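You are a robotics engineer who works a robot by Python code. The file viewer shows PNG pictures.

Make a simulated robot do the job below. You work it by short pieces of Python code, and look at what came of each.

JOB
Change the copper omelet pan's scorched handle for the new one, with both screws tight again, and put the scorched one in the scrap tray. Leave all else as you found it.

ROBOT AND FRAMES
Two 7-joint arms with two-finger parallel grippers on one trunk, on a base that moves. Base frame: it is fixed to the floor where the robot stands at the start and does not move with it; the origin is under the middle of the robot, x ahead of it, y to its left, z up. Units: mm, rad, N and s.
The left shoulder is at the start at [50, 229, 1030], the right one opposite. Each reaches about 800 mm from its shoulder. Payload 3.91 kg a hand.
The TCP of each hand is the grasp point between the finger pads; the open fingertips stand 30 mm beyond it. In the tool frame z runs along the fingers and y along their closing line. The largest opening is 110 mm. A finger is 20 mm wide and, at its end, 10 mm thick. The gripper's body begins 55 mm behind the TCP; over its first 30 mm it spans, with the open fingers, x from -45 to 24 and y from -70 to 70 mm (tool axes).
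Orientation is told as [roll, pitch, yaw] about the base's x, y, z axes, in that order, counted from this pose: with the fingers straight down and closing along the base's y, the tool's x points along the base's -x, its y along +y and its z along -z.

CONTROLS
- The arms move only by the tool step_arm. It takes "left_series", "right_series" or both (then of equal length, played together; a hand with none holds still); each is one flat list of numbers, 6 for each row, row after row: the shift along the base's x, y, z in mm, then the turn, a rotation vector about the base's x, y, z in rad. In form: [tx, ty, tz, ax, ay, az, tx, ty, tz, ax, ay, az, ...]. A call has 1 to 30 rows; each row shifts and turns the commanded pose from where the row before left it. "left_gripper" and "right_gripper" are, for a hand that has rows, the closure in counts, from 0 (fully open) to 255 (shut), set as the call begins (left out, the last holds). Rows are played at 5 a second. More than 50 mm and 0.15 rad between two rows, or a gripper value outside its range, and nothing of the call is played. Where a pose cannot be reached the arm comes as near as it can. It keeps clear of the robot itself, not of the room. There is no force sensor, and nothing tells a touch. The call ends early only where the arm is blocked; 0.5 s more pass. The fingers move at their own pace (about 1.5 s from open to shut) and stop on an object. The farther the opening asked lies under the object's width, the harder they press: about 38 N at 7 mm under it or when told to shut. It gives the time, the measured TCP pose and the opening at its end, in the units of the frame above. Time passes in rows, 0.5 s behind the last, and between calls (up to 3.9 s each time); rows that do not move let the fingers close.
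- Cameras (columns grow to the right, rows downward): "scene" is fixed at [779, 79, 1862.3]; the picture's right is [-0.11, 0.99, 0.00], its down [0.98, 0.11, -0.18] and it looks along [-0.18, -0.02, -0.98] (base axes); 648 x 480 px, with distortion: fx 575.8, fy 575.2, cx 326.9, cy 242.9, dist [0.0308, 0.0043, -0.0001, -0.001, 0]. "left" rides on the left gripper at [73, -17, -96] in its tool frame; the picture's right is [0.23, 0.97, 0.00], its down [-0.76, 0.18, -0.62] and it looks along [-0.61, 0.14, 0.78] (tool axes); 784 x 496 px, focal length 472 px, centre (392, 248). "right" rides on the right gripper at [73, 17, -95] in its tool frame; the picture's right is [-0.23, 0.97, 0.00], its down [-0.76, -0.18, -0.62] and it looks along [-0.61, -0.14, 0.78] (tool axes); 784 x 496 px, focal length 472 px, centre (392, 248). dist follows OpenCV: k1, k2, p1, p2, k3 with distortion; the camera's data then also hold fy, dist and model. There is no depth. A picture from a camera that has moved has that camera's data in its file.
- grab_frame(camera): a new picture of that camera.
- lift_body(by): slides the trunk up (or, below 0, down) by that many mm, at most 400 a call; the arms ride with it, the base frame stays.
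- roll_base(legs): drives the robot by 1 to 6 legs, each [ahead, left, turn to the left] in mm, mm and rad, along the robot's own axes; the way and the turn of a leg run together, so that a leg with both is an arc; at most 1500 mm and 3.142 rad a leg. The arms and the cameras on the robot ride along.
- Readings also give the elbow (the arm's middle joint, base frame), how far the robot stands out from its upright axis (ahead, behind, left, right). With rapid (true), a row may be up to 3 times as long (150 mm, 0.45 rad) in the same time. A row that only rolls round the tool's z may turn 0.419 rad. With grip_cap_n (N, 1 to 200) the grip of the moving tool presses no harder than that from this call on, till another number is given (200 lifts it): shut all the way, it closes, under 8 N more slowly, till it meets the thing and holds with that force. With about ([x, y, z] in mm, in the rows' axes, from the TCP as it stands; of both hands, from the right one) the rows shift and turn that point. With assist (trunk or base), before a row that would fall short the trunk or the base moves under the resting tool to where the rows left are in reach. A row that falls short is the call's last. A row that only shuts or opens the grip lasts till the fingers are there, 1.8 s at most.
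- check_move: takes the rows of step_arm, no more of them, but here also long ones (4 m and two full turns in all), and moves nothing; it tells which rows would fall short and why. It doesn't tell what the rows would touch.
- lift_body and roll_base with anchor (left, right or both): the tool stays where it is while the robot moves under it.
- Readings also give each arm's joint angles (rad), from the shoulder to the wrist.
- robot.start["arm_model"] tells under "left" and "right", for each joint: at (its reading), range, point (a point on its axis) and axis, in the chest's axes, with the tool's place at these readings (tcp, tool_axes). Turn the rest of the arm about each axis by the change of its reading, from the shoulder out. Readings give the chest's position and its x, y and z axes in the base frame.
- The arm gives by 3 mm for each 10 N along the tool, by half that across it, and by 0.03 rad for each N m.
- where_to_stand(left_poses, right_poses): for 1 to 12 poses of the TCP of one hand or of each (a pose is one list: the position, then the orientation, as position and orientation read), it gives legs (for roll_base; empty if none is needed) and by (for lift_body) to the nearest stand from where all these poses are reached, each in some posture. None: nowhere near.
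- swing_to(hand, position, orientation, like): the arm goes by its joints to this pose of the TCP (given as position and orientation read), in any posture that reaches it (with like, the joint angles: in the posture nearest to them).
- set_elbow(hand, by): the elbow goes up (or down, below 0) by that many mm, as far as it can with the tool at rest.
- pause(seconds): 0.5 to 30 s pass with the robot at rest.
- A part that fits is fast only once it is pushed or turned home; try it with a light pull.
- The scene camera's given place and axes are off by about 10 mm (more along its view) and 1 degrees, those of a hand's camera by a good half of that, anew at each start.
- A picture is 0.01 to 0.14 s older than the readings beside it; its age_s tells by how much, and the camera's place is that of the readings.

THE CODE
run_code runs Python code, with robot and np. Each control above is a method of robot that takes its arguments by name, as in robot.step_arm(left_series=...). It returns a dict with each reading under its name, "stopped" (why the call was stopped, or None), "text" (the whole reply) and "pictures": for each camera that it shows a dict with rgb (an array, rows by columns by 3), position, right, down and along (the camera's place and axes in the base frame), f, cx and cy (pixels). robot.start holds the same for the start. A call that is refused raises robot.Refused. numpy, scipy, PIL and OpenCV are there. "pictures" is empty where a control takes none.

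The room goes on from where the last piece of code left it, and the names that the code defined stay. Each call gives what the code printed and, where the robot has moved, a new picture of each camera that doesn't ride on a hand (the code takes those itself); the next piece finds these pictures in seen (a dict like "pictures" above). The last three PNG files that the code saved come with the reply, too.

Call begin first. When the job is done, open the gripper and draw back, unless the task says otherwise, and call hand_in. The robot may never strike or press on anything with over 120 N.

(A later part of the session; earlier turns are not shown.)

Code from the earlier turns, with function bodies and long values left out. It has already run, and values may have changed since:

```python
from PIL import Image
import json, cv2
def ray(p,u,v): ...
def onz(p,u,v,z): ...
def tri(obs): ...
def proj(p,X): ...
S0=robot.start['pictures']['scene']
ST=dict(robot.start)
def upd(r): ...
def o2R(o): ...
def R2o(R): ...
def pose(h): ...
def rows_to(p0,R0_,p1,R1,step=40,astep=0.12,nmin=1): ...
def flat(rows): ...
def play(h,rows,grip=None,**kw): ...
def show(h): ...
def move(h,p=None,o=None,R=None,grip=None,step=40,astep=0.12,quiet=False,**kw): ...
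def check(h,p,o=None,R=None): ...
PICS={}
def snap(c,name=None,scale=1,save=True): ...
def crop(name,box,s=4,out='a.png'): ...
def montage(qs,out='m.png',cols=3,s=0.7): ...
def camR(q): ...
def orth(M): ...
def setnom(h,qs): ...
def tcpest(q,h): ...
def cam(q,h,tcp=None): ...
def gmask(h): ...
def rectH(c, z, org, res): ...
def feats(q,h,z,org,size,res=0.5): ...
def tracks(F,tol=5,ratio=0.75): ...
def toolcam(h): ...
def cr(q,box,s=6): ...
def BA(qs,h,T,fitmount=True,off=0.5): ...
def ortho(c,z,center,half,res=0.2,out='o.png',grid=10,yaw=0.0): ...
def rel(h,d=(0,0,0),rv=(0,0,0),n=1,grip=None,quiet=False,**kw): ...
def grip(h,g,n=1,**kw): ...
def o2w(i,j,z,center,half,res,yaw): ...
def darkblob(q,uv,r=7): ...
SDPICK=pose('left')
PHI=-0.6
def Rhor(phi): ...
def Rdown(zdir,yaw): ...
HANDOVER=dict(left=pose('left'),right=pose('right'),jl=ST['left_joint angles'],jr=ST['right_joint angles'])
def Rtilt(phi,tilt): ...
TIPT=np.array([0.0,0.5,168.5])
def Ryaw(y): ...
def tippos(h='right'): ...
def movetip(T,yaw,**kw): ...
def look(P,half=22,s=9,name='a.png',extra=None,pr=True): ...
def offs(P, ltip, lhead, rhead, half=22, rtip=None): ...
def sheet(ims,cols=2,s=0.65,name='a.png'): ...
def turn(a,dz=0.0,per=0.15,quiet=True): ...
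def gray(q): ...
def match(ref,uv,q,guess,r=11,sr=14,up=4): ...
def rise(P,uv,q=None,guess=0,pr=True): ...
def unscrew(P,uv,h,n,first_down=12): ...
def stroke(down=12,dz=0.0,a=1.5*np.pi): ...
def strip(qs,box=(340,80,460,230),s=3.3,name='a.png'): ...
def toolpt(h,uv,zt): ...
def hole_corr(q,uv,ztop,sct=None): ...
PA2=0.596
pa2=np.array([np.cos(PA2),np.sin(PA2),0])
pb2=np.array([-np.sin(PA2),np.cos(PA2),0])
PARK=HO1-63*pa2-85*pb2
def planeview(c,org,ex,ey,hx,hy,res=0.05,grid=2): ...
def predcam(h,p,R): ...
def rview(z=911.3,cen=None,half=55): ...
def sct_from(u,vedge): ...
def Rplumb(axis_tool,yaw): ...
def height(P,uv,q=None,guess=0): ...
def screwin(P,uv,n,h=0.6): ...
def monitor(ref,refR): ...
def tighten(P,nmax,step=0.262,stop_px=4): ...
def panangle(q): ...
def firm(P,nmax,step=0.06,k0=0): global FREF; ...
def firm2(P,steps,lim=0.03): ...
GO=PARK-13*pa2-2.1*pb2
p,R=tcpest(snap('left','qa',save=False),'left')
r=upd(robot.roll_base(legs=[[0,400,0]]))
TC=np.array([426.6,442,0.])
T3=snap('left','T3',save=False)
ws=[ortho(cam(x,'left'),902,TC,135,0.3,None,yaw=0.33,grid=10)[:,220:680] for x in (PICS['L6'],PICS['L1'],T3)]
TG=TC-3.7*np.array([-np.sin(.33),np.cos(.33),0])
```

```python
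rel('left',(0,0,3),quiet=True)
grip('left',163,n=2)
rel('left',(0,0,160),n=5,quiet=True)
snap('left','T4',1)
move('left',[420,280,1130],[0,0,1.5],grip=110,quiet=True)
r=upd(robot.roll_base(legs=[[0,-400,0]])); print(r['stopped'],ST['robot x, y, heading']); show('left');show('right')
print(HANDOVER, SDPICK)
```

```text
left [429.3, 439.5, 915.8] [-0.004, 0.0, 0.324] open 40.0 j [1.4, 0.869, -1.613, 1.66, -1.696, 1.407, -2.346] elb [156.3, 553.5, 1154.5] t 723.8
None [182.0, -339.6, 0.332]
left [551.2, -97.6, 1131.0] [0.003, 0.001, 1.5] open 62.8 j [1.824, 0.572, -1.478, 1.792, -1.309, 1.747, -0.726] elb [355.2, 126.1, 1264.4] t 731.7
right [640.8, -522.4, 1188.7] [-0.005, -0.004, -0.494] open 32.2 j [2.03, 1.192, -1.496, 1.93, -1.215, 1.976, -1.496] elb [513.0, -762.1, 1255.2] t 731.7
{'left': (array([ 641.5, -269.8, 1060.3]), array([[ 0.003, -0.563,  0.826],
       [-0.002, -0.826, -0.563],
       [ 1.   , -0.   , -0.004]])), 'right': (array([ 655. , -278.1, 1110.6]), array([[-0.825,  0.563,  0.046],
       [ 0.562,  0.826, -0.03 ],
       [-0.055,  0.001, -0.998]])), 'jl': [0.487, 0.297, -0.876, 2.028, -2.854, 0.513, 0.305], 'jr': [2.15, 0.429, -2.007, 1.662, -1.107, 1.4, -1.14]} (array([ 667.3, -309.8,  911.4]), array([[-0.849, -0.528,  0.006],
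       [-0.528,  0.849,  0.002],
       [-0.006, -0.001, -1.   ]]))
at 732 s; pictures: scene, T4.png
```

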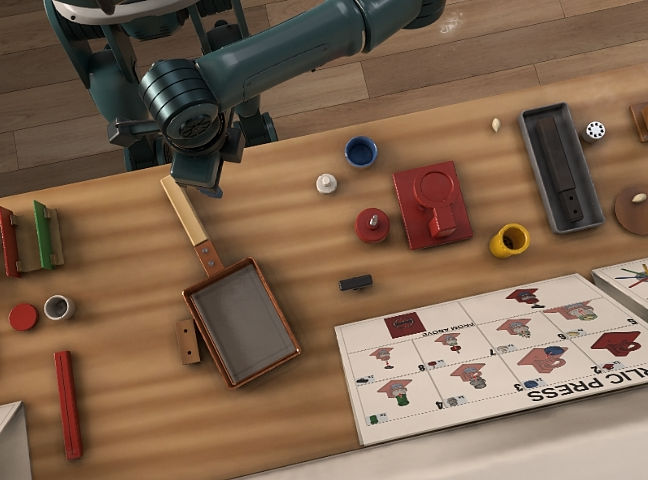

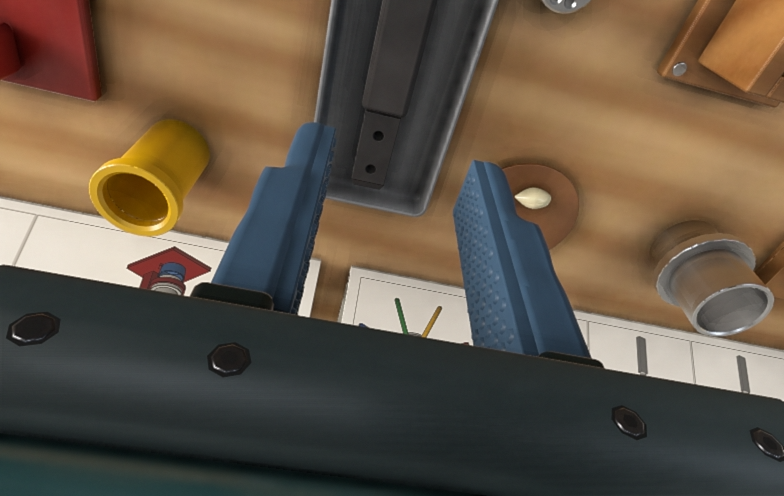

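```python
move('left',[600,-200,1100],[0,0,PHI+np.pi],quiet=True)
fw=np.array([np.cos(PHI),np.sin(PHI),0])
move('left',HANDOVER['left'][0]-55*fw,R=Rhor(PHI))
pr,Rr=HANDOVER['right']
move('right',pr+50*fw+[0,0,50],R=Rr,quiet=True)
move('right',pr,R=Rr,step=20)
ql=snap('left','qa',1.2); qr=snap('right','qb',1)
pl,Rl=tcpest(ql,'left'); p2,R2=tcpest(qr,'right')
nk=p2+R2@np.array([0,0.3,50.]); print(Rl.T@(nk-pl), proj(cam(ql,'left'),nk)*1.2, proj(cam(ql,'left'),p2+R2@TIPT)*1.2)
```

```text
left [597.0, -240.0, 1059.6] [-2.579, 1.568, -0.045] open 62.8 j [0.415, 0.464, -0.853, 2.196, -2.845, 0.49, 0.354] elb [236.8, 57.5, 940.8] t 737.4
right [653.8, -279.7, 1110.7] [0.009, -0.056, -0.597] open 32.2 j [1.855, 0.499, -1.609, 1.672, -1.365, 1.663, -1.038] elb [609.2, -570.8, 1274.3] t 741.0
[ 1.176 -0.408 72.234] [477.794 136.667] [411.235 377.707]
at 741 s; pictures: scene, qa.png, qb.png
```

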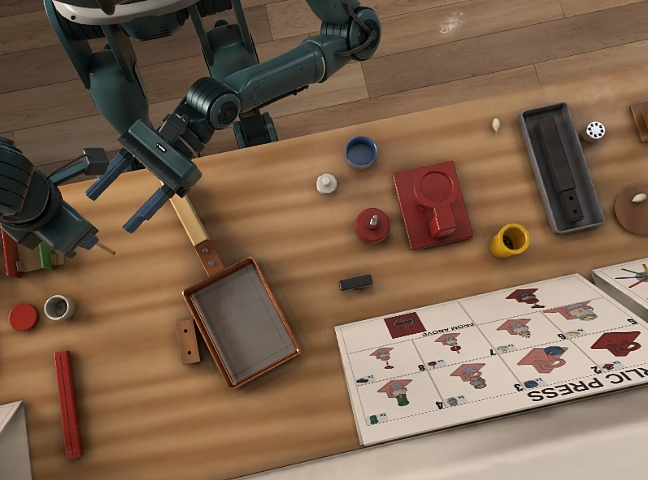

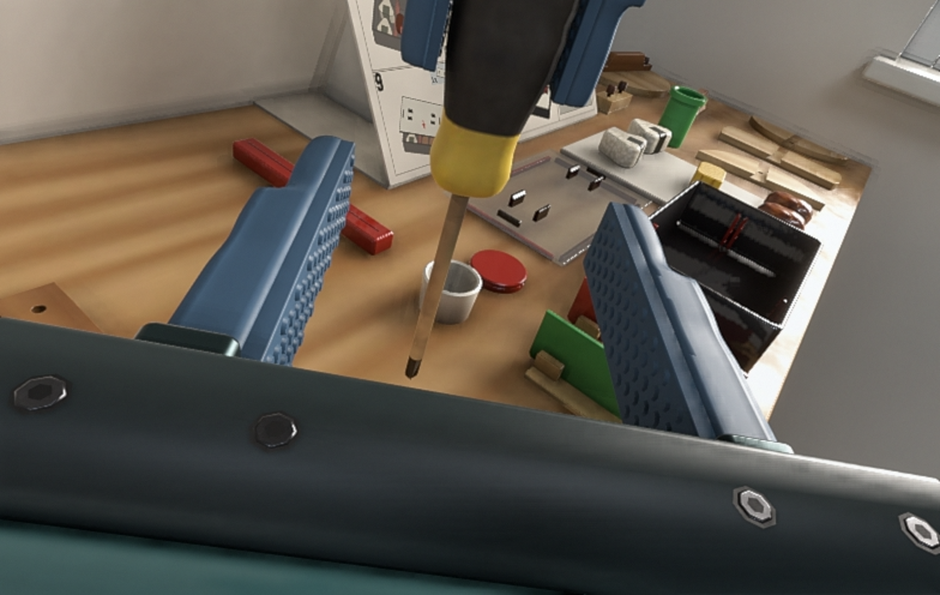

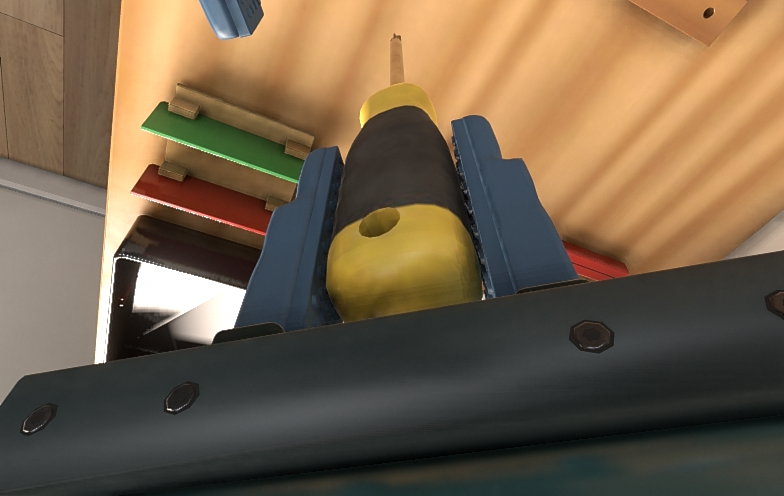

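```python
rel('left',Rl@np.array([0.5,-0.4,53.4]),n=5)
qa=snap('left','qa',save=False)
grip('left',255,grip_cap_n=200); grip('left',255)
qb=snap('left','qb',save=False)
print(ST['left_opening'])
if 24<ST['left_opening']<29:
    grip('right',100,n=2)
    rel('right',-Rr[:,2]*100,n=4)
qc=snap('left','qc',save=False)
strip([qa,qb,qc,PICS['L23']],box=(290,0,560,340),s=1.5)
```

```text
left [640.6, -269.6, 1060.7] [2.635, 1.572, -1.116] open 62.8 j [0.447, 0.264, -0.826, 2.026, -2.765, 0.522, 0.176] elb [273.7, 6.2, 929.6] t 742.4
left [641.0, -269.5, 1060.8] [0.678, 1.57, -3.069] open 26.4 j [0.449, 0.264, -0.826, 2.026, -2.765, 0.524, 0.176] elb [273.7, 6.2, 929.6] t 743.3
left [641.0, -269.5, 1060.8] [0.846, 1.571, -2.904] open 26.4 j [0.449, 0.264, -0.826, 2.026, -2.765, 0.524, 0.176] elb [273.7, 6.2, 929.6] t 743.6
26.4
right [654.0, -279.7, 1110.5] [0.007, -0.056, -0.597] open 66.5 j [1.855, 0.499, -1.611, 1.672, -1.365, 1.663, -1.038] elb [604.2, -569.8, 1274.7] t 744.6
right [651.0, -276.4, 1210.7] [0.007, -0.056, -0.597] open 66.5 j [2.04, 0.433, -1.566, 1.508, -1.204, 1.812, -1.1] elb [588.5, -556.2, 1324.2] t 745.9
at 746 s; pictures: scene, a.png
```

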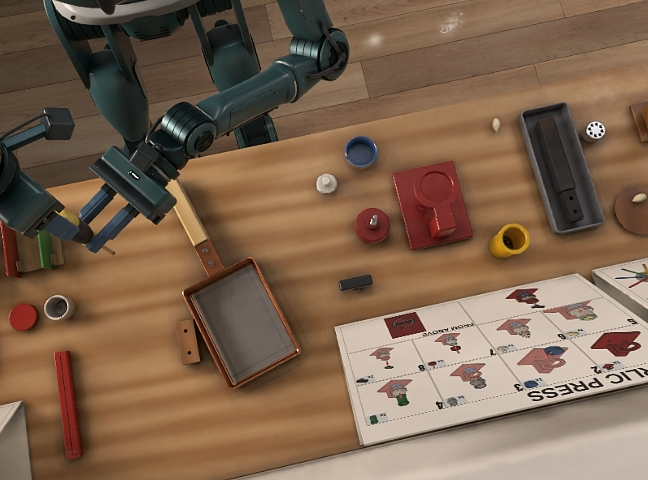

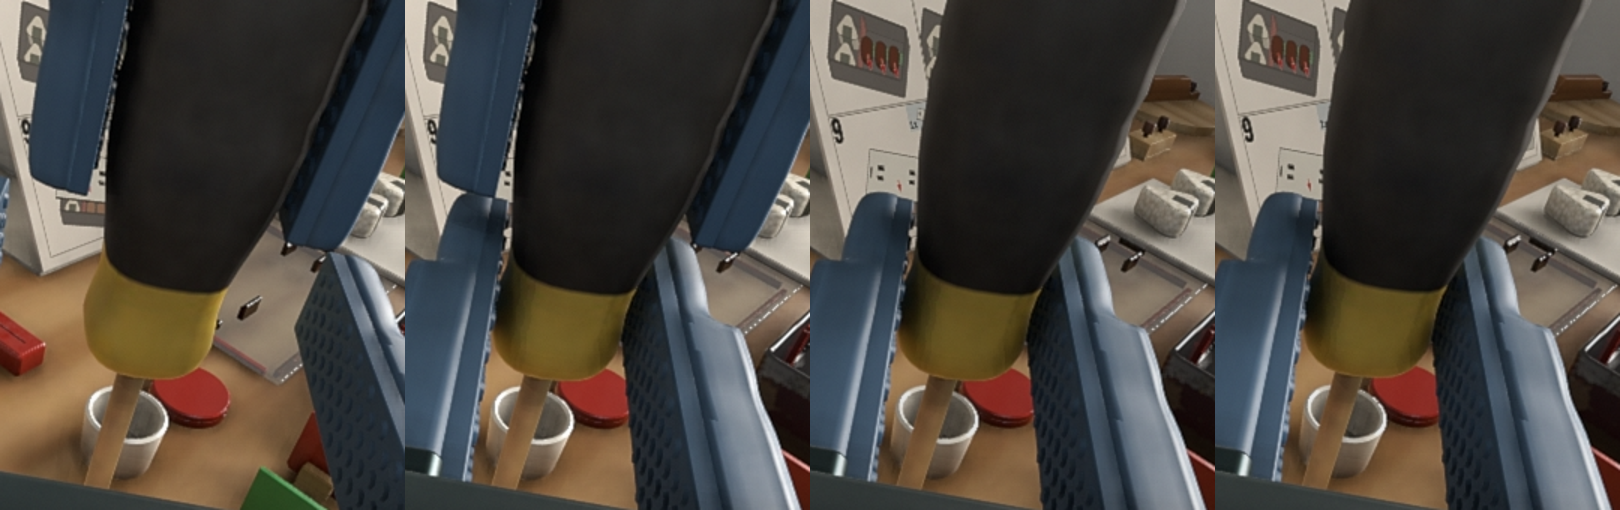

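```python
move('right',[600,-450,1220],[0,0,0.1],grip=0,quiet=True)
move('right',[570,-590,1180],[0,0,0.3])
move('left',[640,-250,1080],[0,0,PHI+np.pi])
move('left',[650,-270,1060],[0,0,1.5],quiet=True)
ps,Rs=SDPICK
move('left',ps+[0,0,100],R=Rs)
move('left',ps+[0,0,30],R=Rs,step=25)
move('left',ps+[0,0,7],R=Rs,step=8)
for i in range(4):
    rel('left',(0,0,-2),quiet=True); print(tcpest(snap('left','qa',save=False),'left')[0])
strip([PICS['qa'],PICS['L21']],box=(0,0,784,400),s=1)
```

```text
right [570.1, -590.7, 1179.6] [-0.001, 0.0, 0.302] open 110.0 j [2.923, 1.485, -2.306, 2.18, -1.115, 2.011, -2.353] elb [430.2, -819.8, 1230.7] t 750.0
left [639.5, -250.9, 1080.4] [-0.006, 0.006, 2.548] open 26.2 j [1.468, -0.033, -1.175, 1.319, -1.791, 1.925, 0.363] elb [458.0, -29.1, 1170.0] t 753.1
left [666.1, -312.8, 1010.4] [-0.004, -0.007, 0.556] open 26.2 j [1.515, -0.213, -1.475, 1.049, -1.677, 1.634, -1.662] elb [469.2, -87.1, 1180.0] t 757.4
left [667.9, -309.6, 939.6] [0.001, -0.004, 0.562] open 26.2 j [1.405, -0.213, -1.559, 1.018, -1.738, 1.524, -1.682] elb [465.8, -88.1, 1146.3] t 758.4
left [667.9, -310.3, 919.1] [-0.001, -0.005, 0.55] open 26.2 j [1.37, -0.216, -1.585, 1.002, -1.758, 1.487, -1.696] elb [463.6, -90.1, 1136.9] t 759.4
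[ 667.857 -308.884  917.232]
[ 666.965 -309.758  915.096]
[ 667.945 -310.95   912.267]
[ 668.107 -310.851  911.891]
at 762 s; pictures: scene, a.png
```

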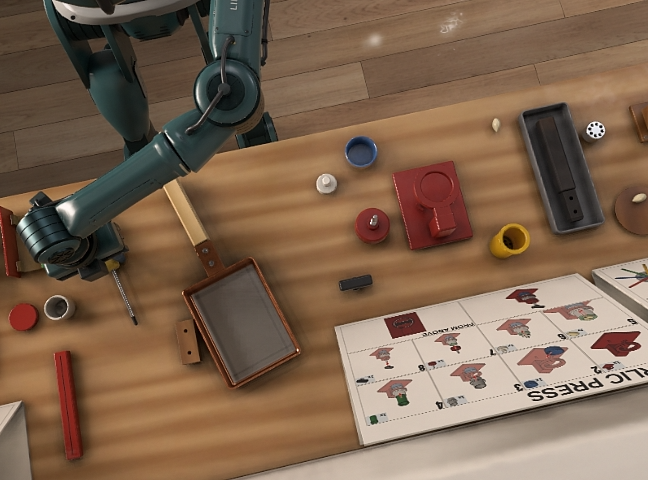

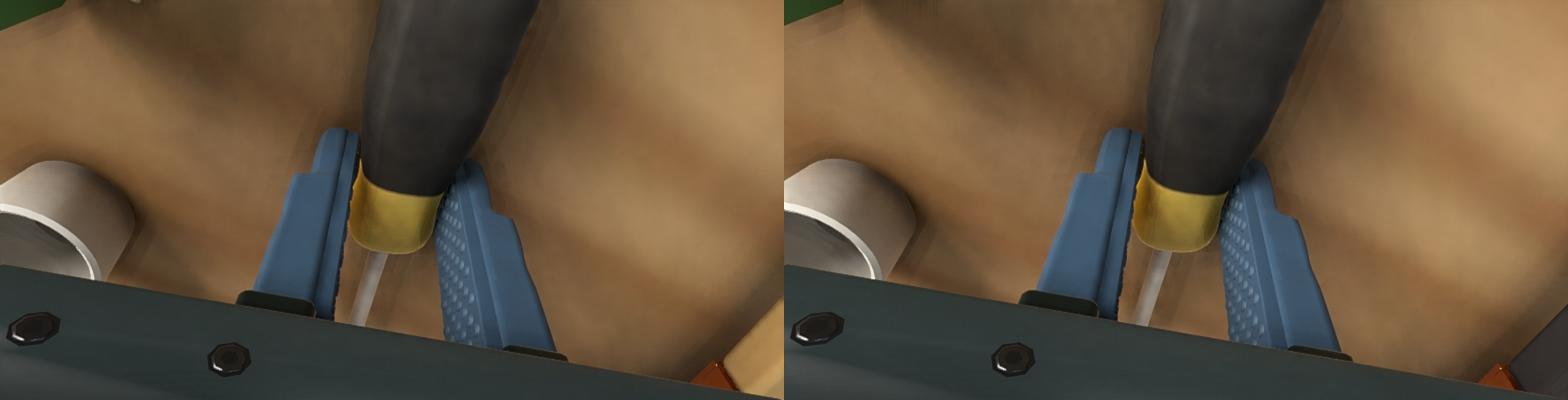

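```python
grip('left',130,n=2)
rel('left',(0,0,130),n=5,quiet=True)
move('left',[590,-140,1080],[0,0,1.5],grip=0,quiet=True)
move('left',[560,-100,1070],[0,0,PHI+np.pi],quiet=True)
move('left',[574,-86,1030],R=Rtilt(-0.6,0.8),quiet=True)
move('left',[580,-92,990],R=Rtilt(-0.6,0.55),step=25,quiet=True)
move('left',[588,-104,952],R=Rtilt(-0.6,0.52),step=20)
F=snap('left','F',save=False)
Image.fromarray(np.hstack([cr(PICS['L26'],(310,30,510,190),4),cr(F,(310,30,510,190),4)])).save('b.png')
ws=[ortho(cam(x,'left'),911.3,cc,25,0.08,None,yaw=0.585,grid=0) for x,cc in ((PICS['L26'],[648.4,-137.6]),(F,[646.5,-140.5]))]
Image.fromarray(np.hstack(ws)).save('o.png')
```

```text
left [667.0, -310.1, 910.1] [-0.003, -0.003, 0.552] open 53.9 j [1.358, -0.22, -1.592, 0.988, -1.761, 1.475, -1.705] elb [462.7, -89.2, 1129.8] t 763.0
left [588.1, -104.8, 952.3] [-0.009, 1.044, 2.534] open 110.0 j [0.901, 0.976, -1.323, 2.084, -2.356, 0.454, 0.354] elb [222.1, 178.9, 1084.8] t 772.7
at 773 s; pictures: scene, b.png, o.png
```

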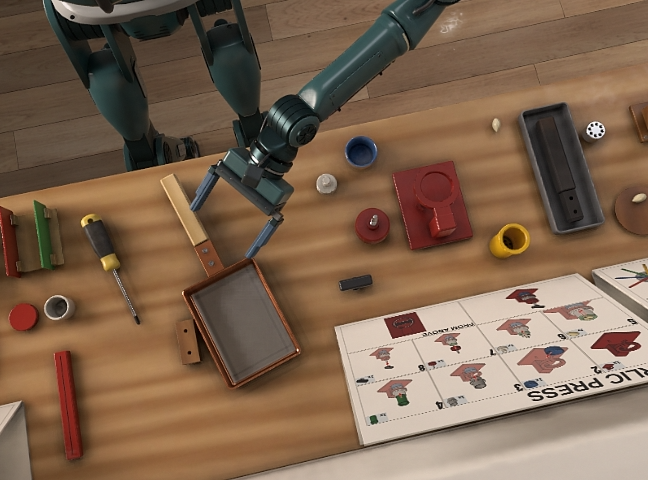

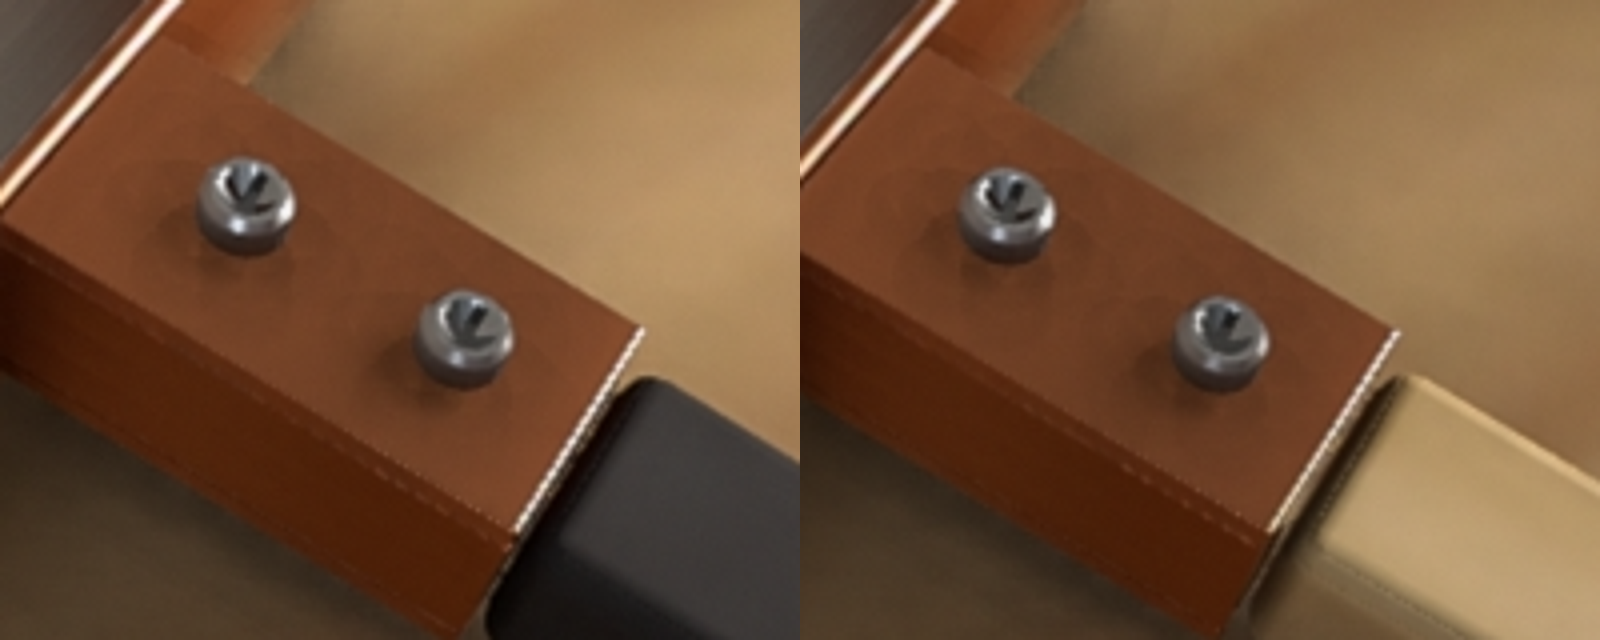

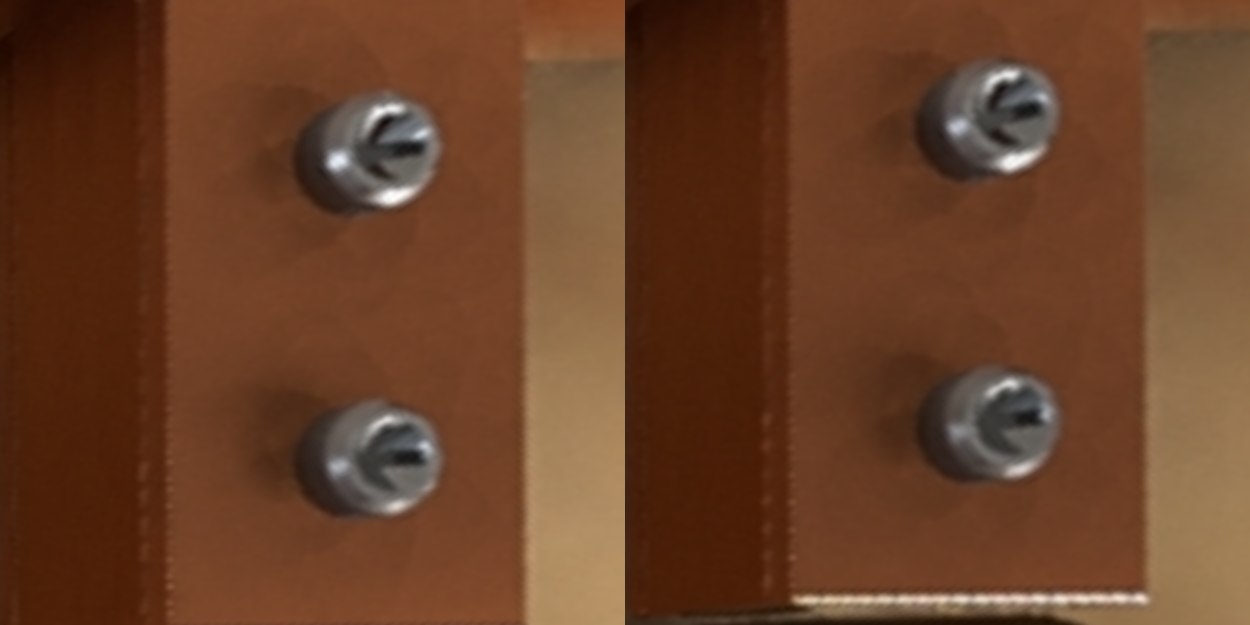

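```python
move('left',[560,-70,1040],R=Rtilt(-0.6,0.8),step=25,quiet=True)
move('left',[500,-20,1150],[0,0,PHI+np.pi],quiet=True)
move('left',[470,10,1160],[0,0,0.9])
r=upd(robot.roll_base(legs=[[-150,0,0]])); print(r['stopped'],ST['robot x, y, heading']); show('left'); show('right')
upd(robot.pause(seconds=2))
SF=snap('scene','SF',save=False)
d=np.abs(cv2.GaussianBlur(SF['rgb'],(3,3),0).astype(int)-cv2.GaussianBlur(S0['rgb'],(3,3),0).astype(int)).max(2)
Image.fromarray(np.hstack([SF['rgb'],np.dstack([np.clip(d*3,0,255).astype(np.uint8)]*3)])).save('a.png')
```

```text
left [470.3, 10.5, 1156.5] [0.0, 0.0, 0.894] open 110.0 j [1.873, 0.986, -1.422, 1.995, -1.243, 1.859, -1.513] elb [247.1, 186.5, 1253.9] t 779.2
None [45.7, -386.5, 0.331]
left [327.8, -38.8, 1158.3] [0.0, -0.002, 0.901] open 110.0 j [1.871, 0.988, -1.422, 1.995, -1.243, 1.861, -1.508] elb [102.4, 141.6, 1255.9] t 780.8
right [429.0, -639.9, 1180.0] [-0.001, -0.001, 0.302] open 110.0 j [2.922, 1.487, -2.304, 2.182, -1.119, 2.009, -2.351] elb [289.2, -869.4, 1234.5] t 780.8
at 783 s; pictures: scene, a.png
```

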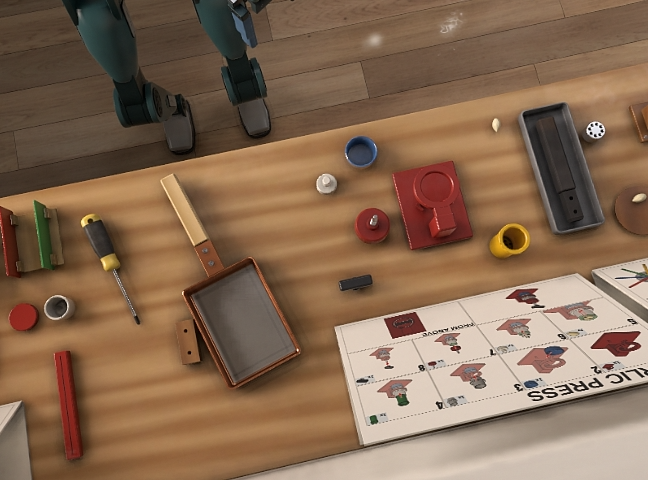

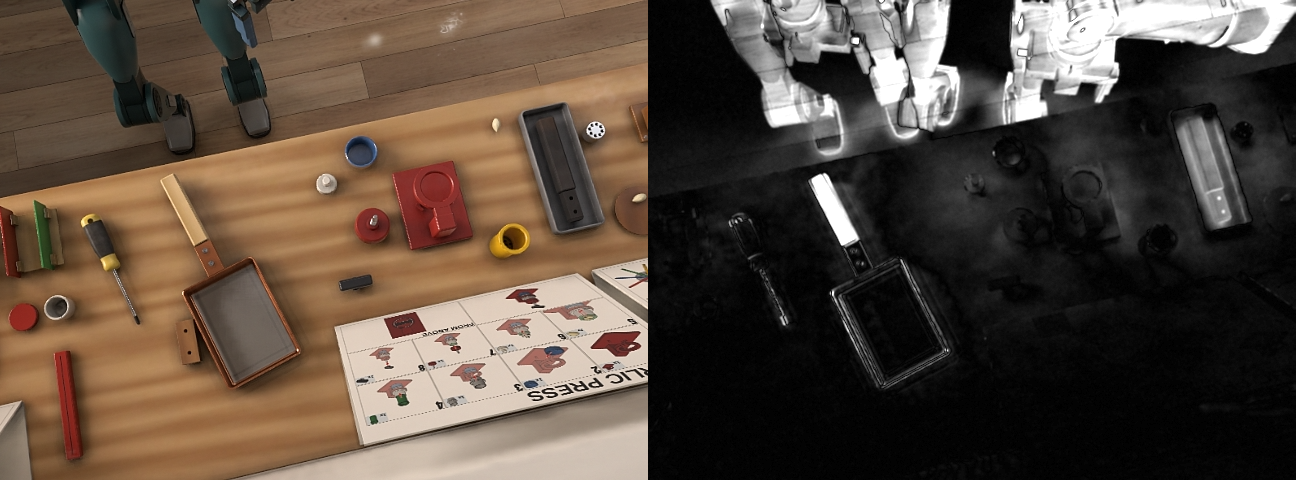

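Request:
hand_in()

```text
Handed in.
```

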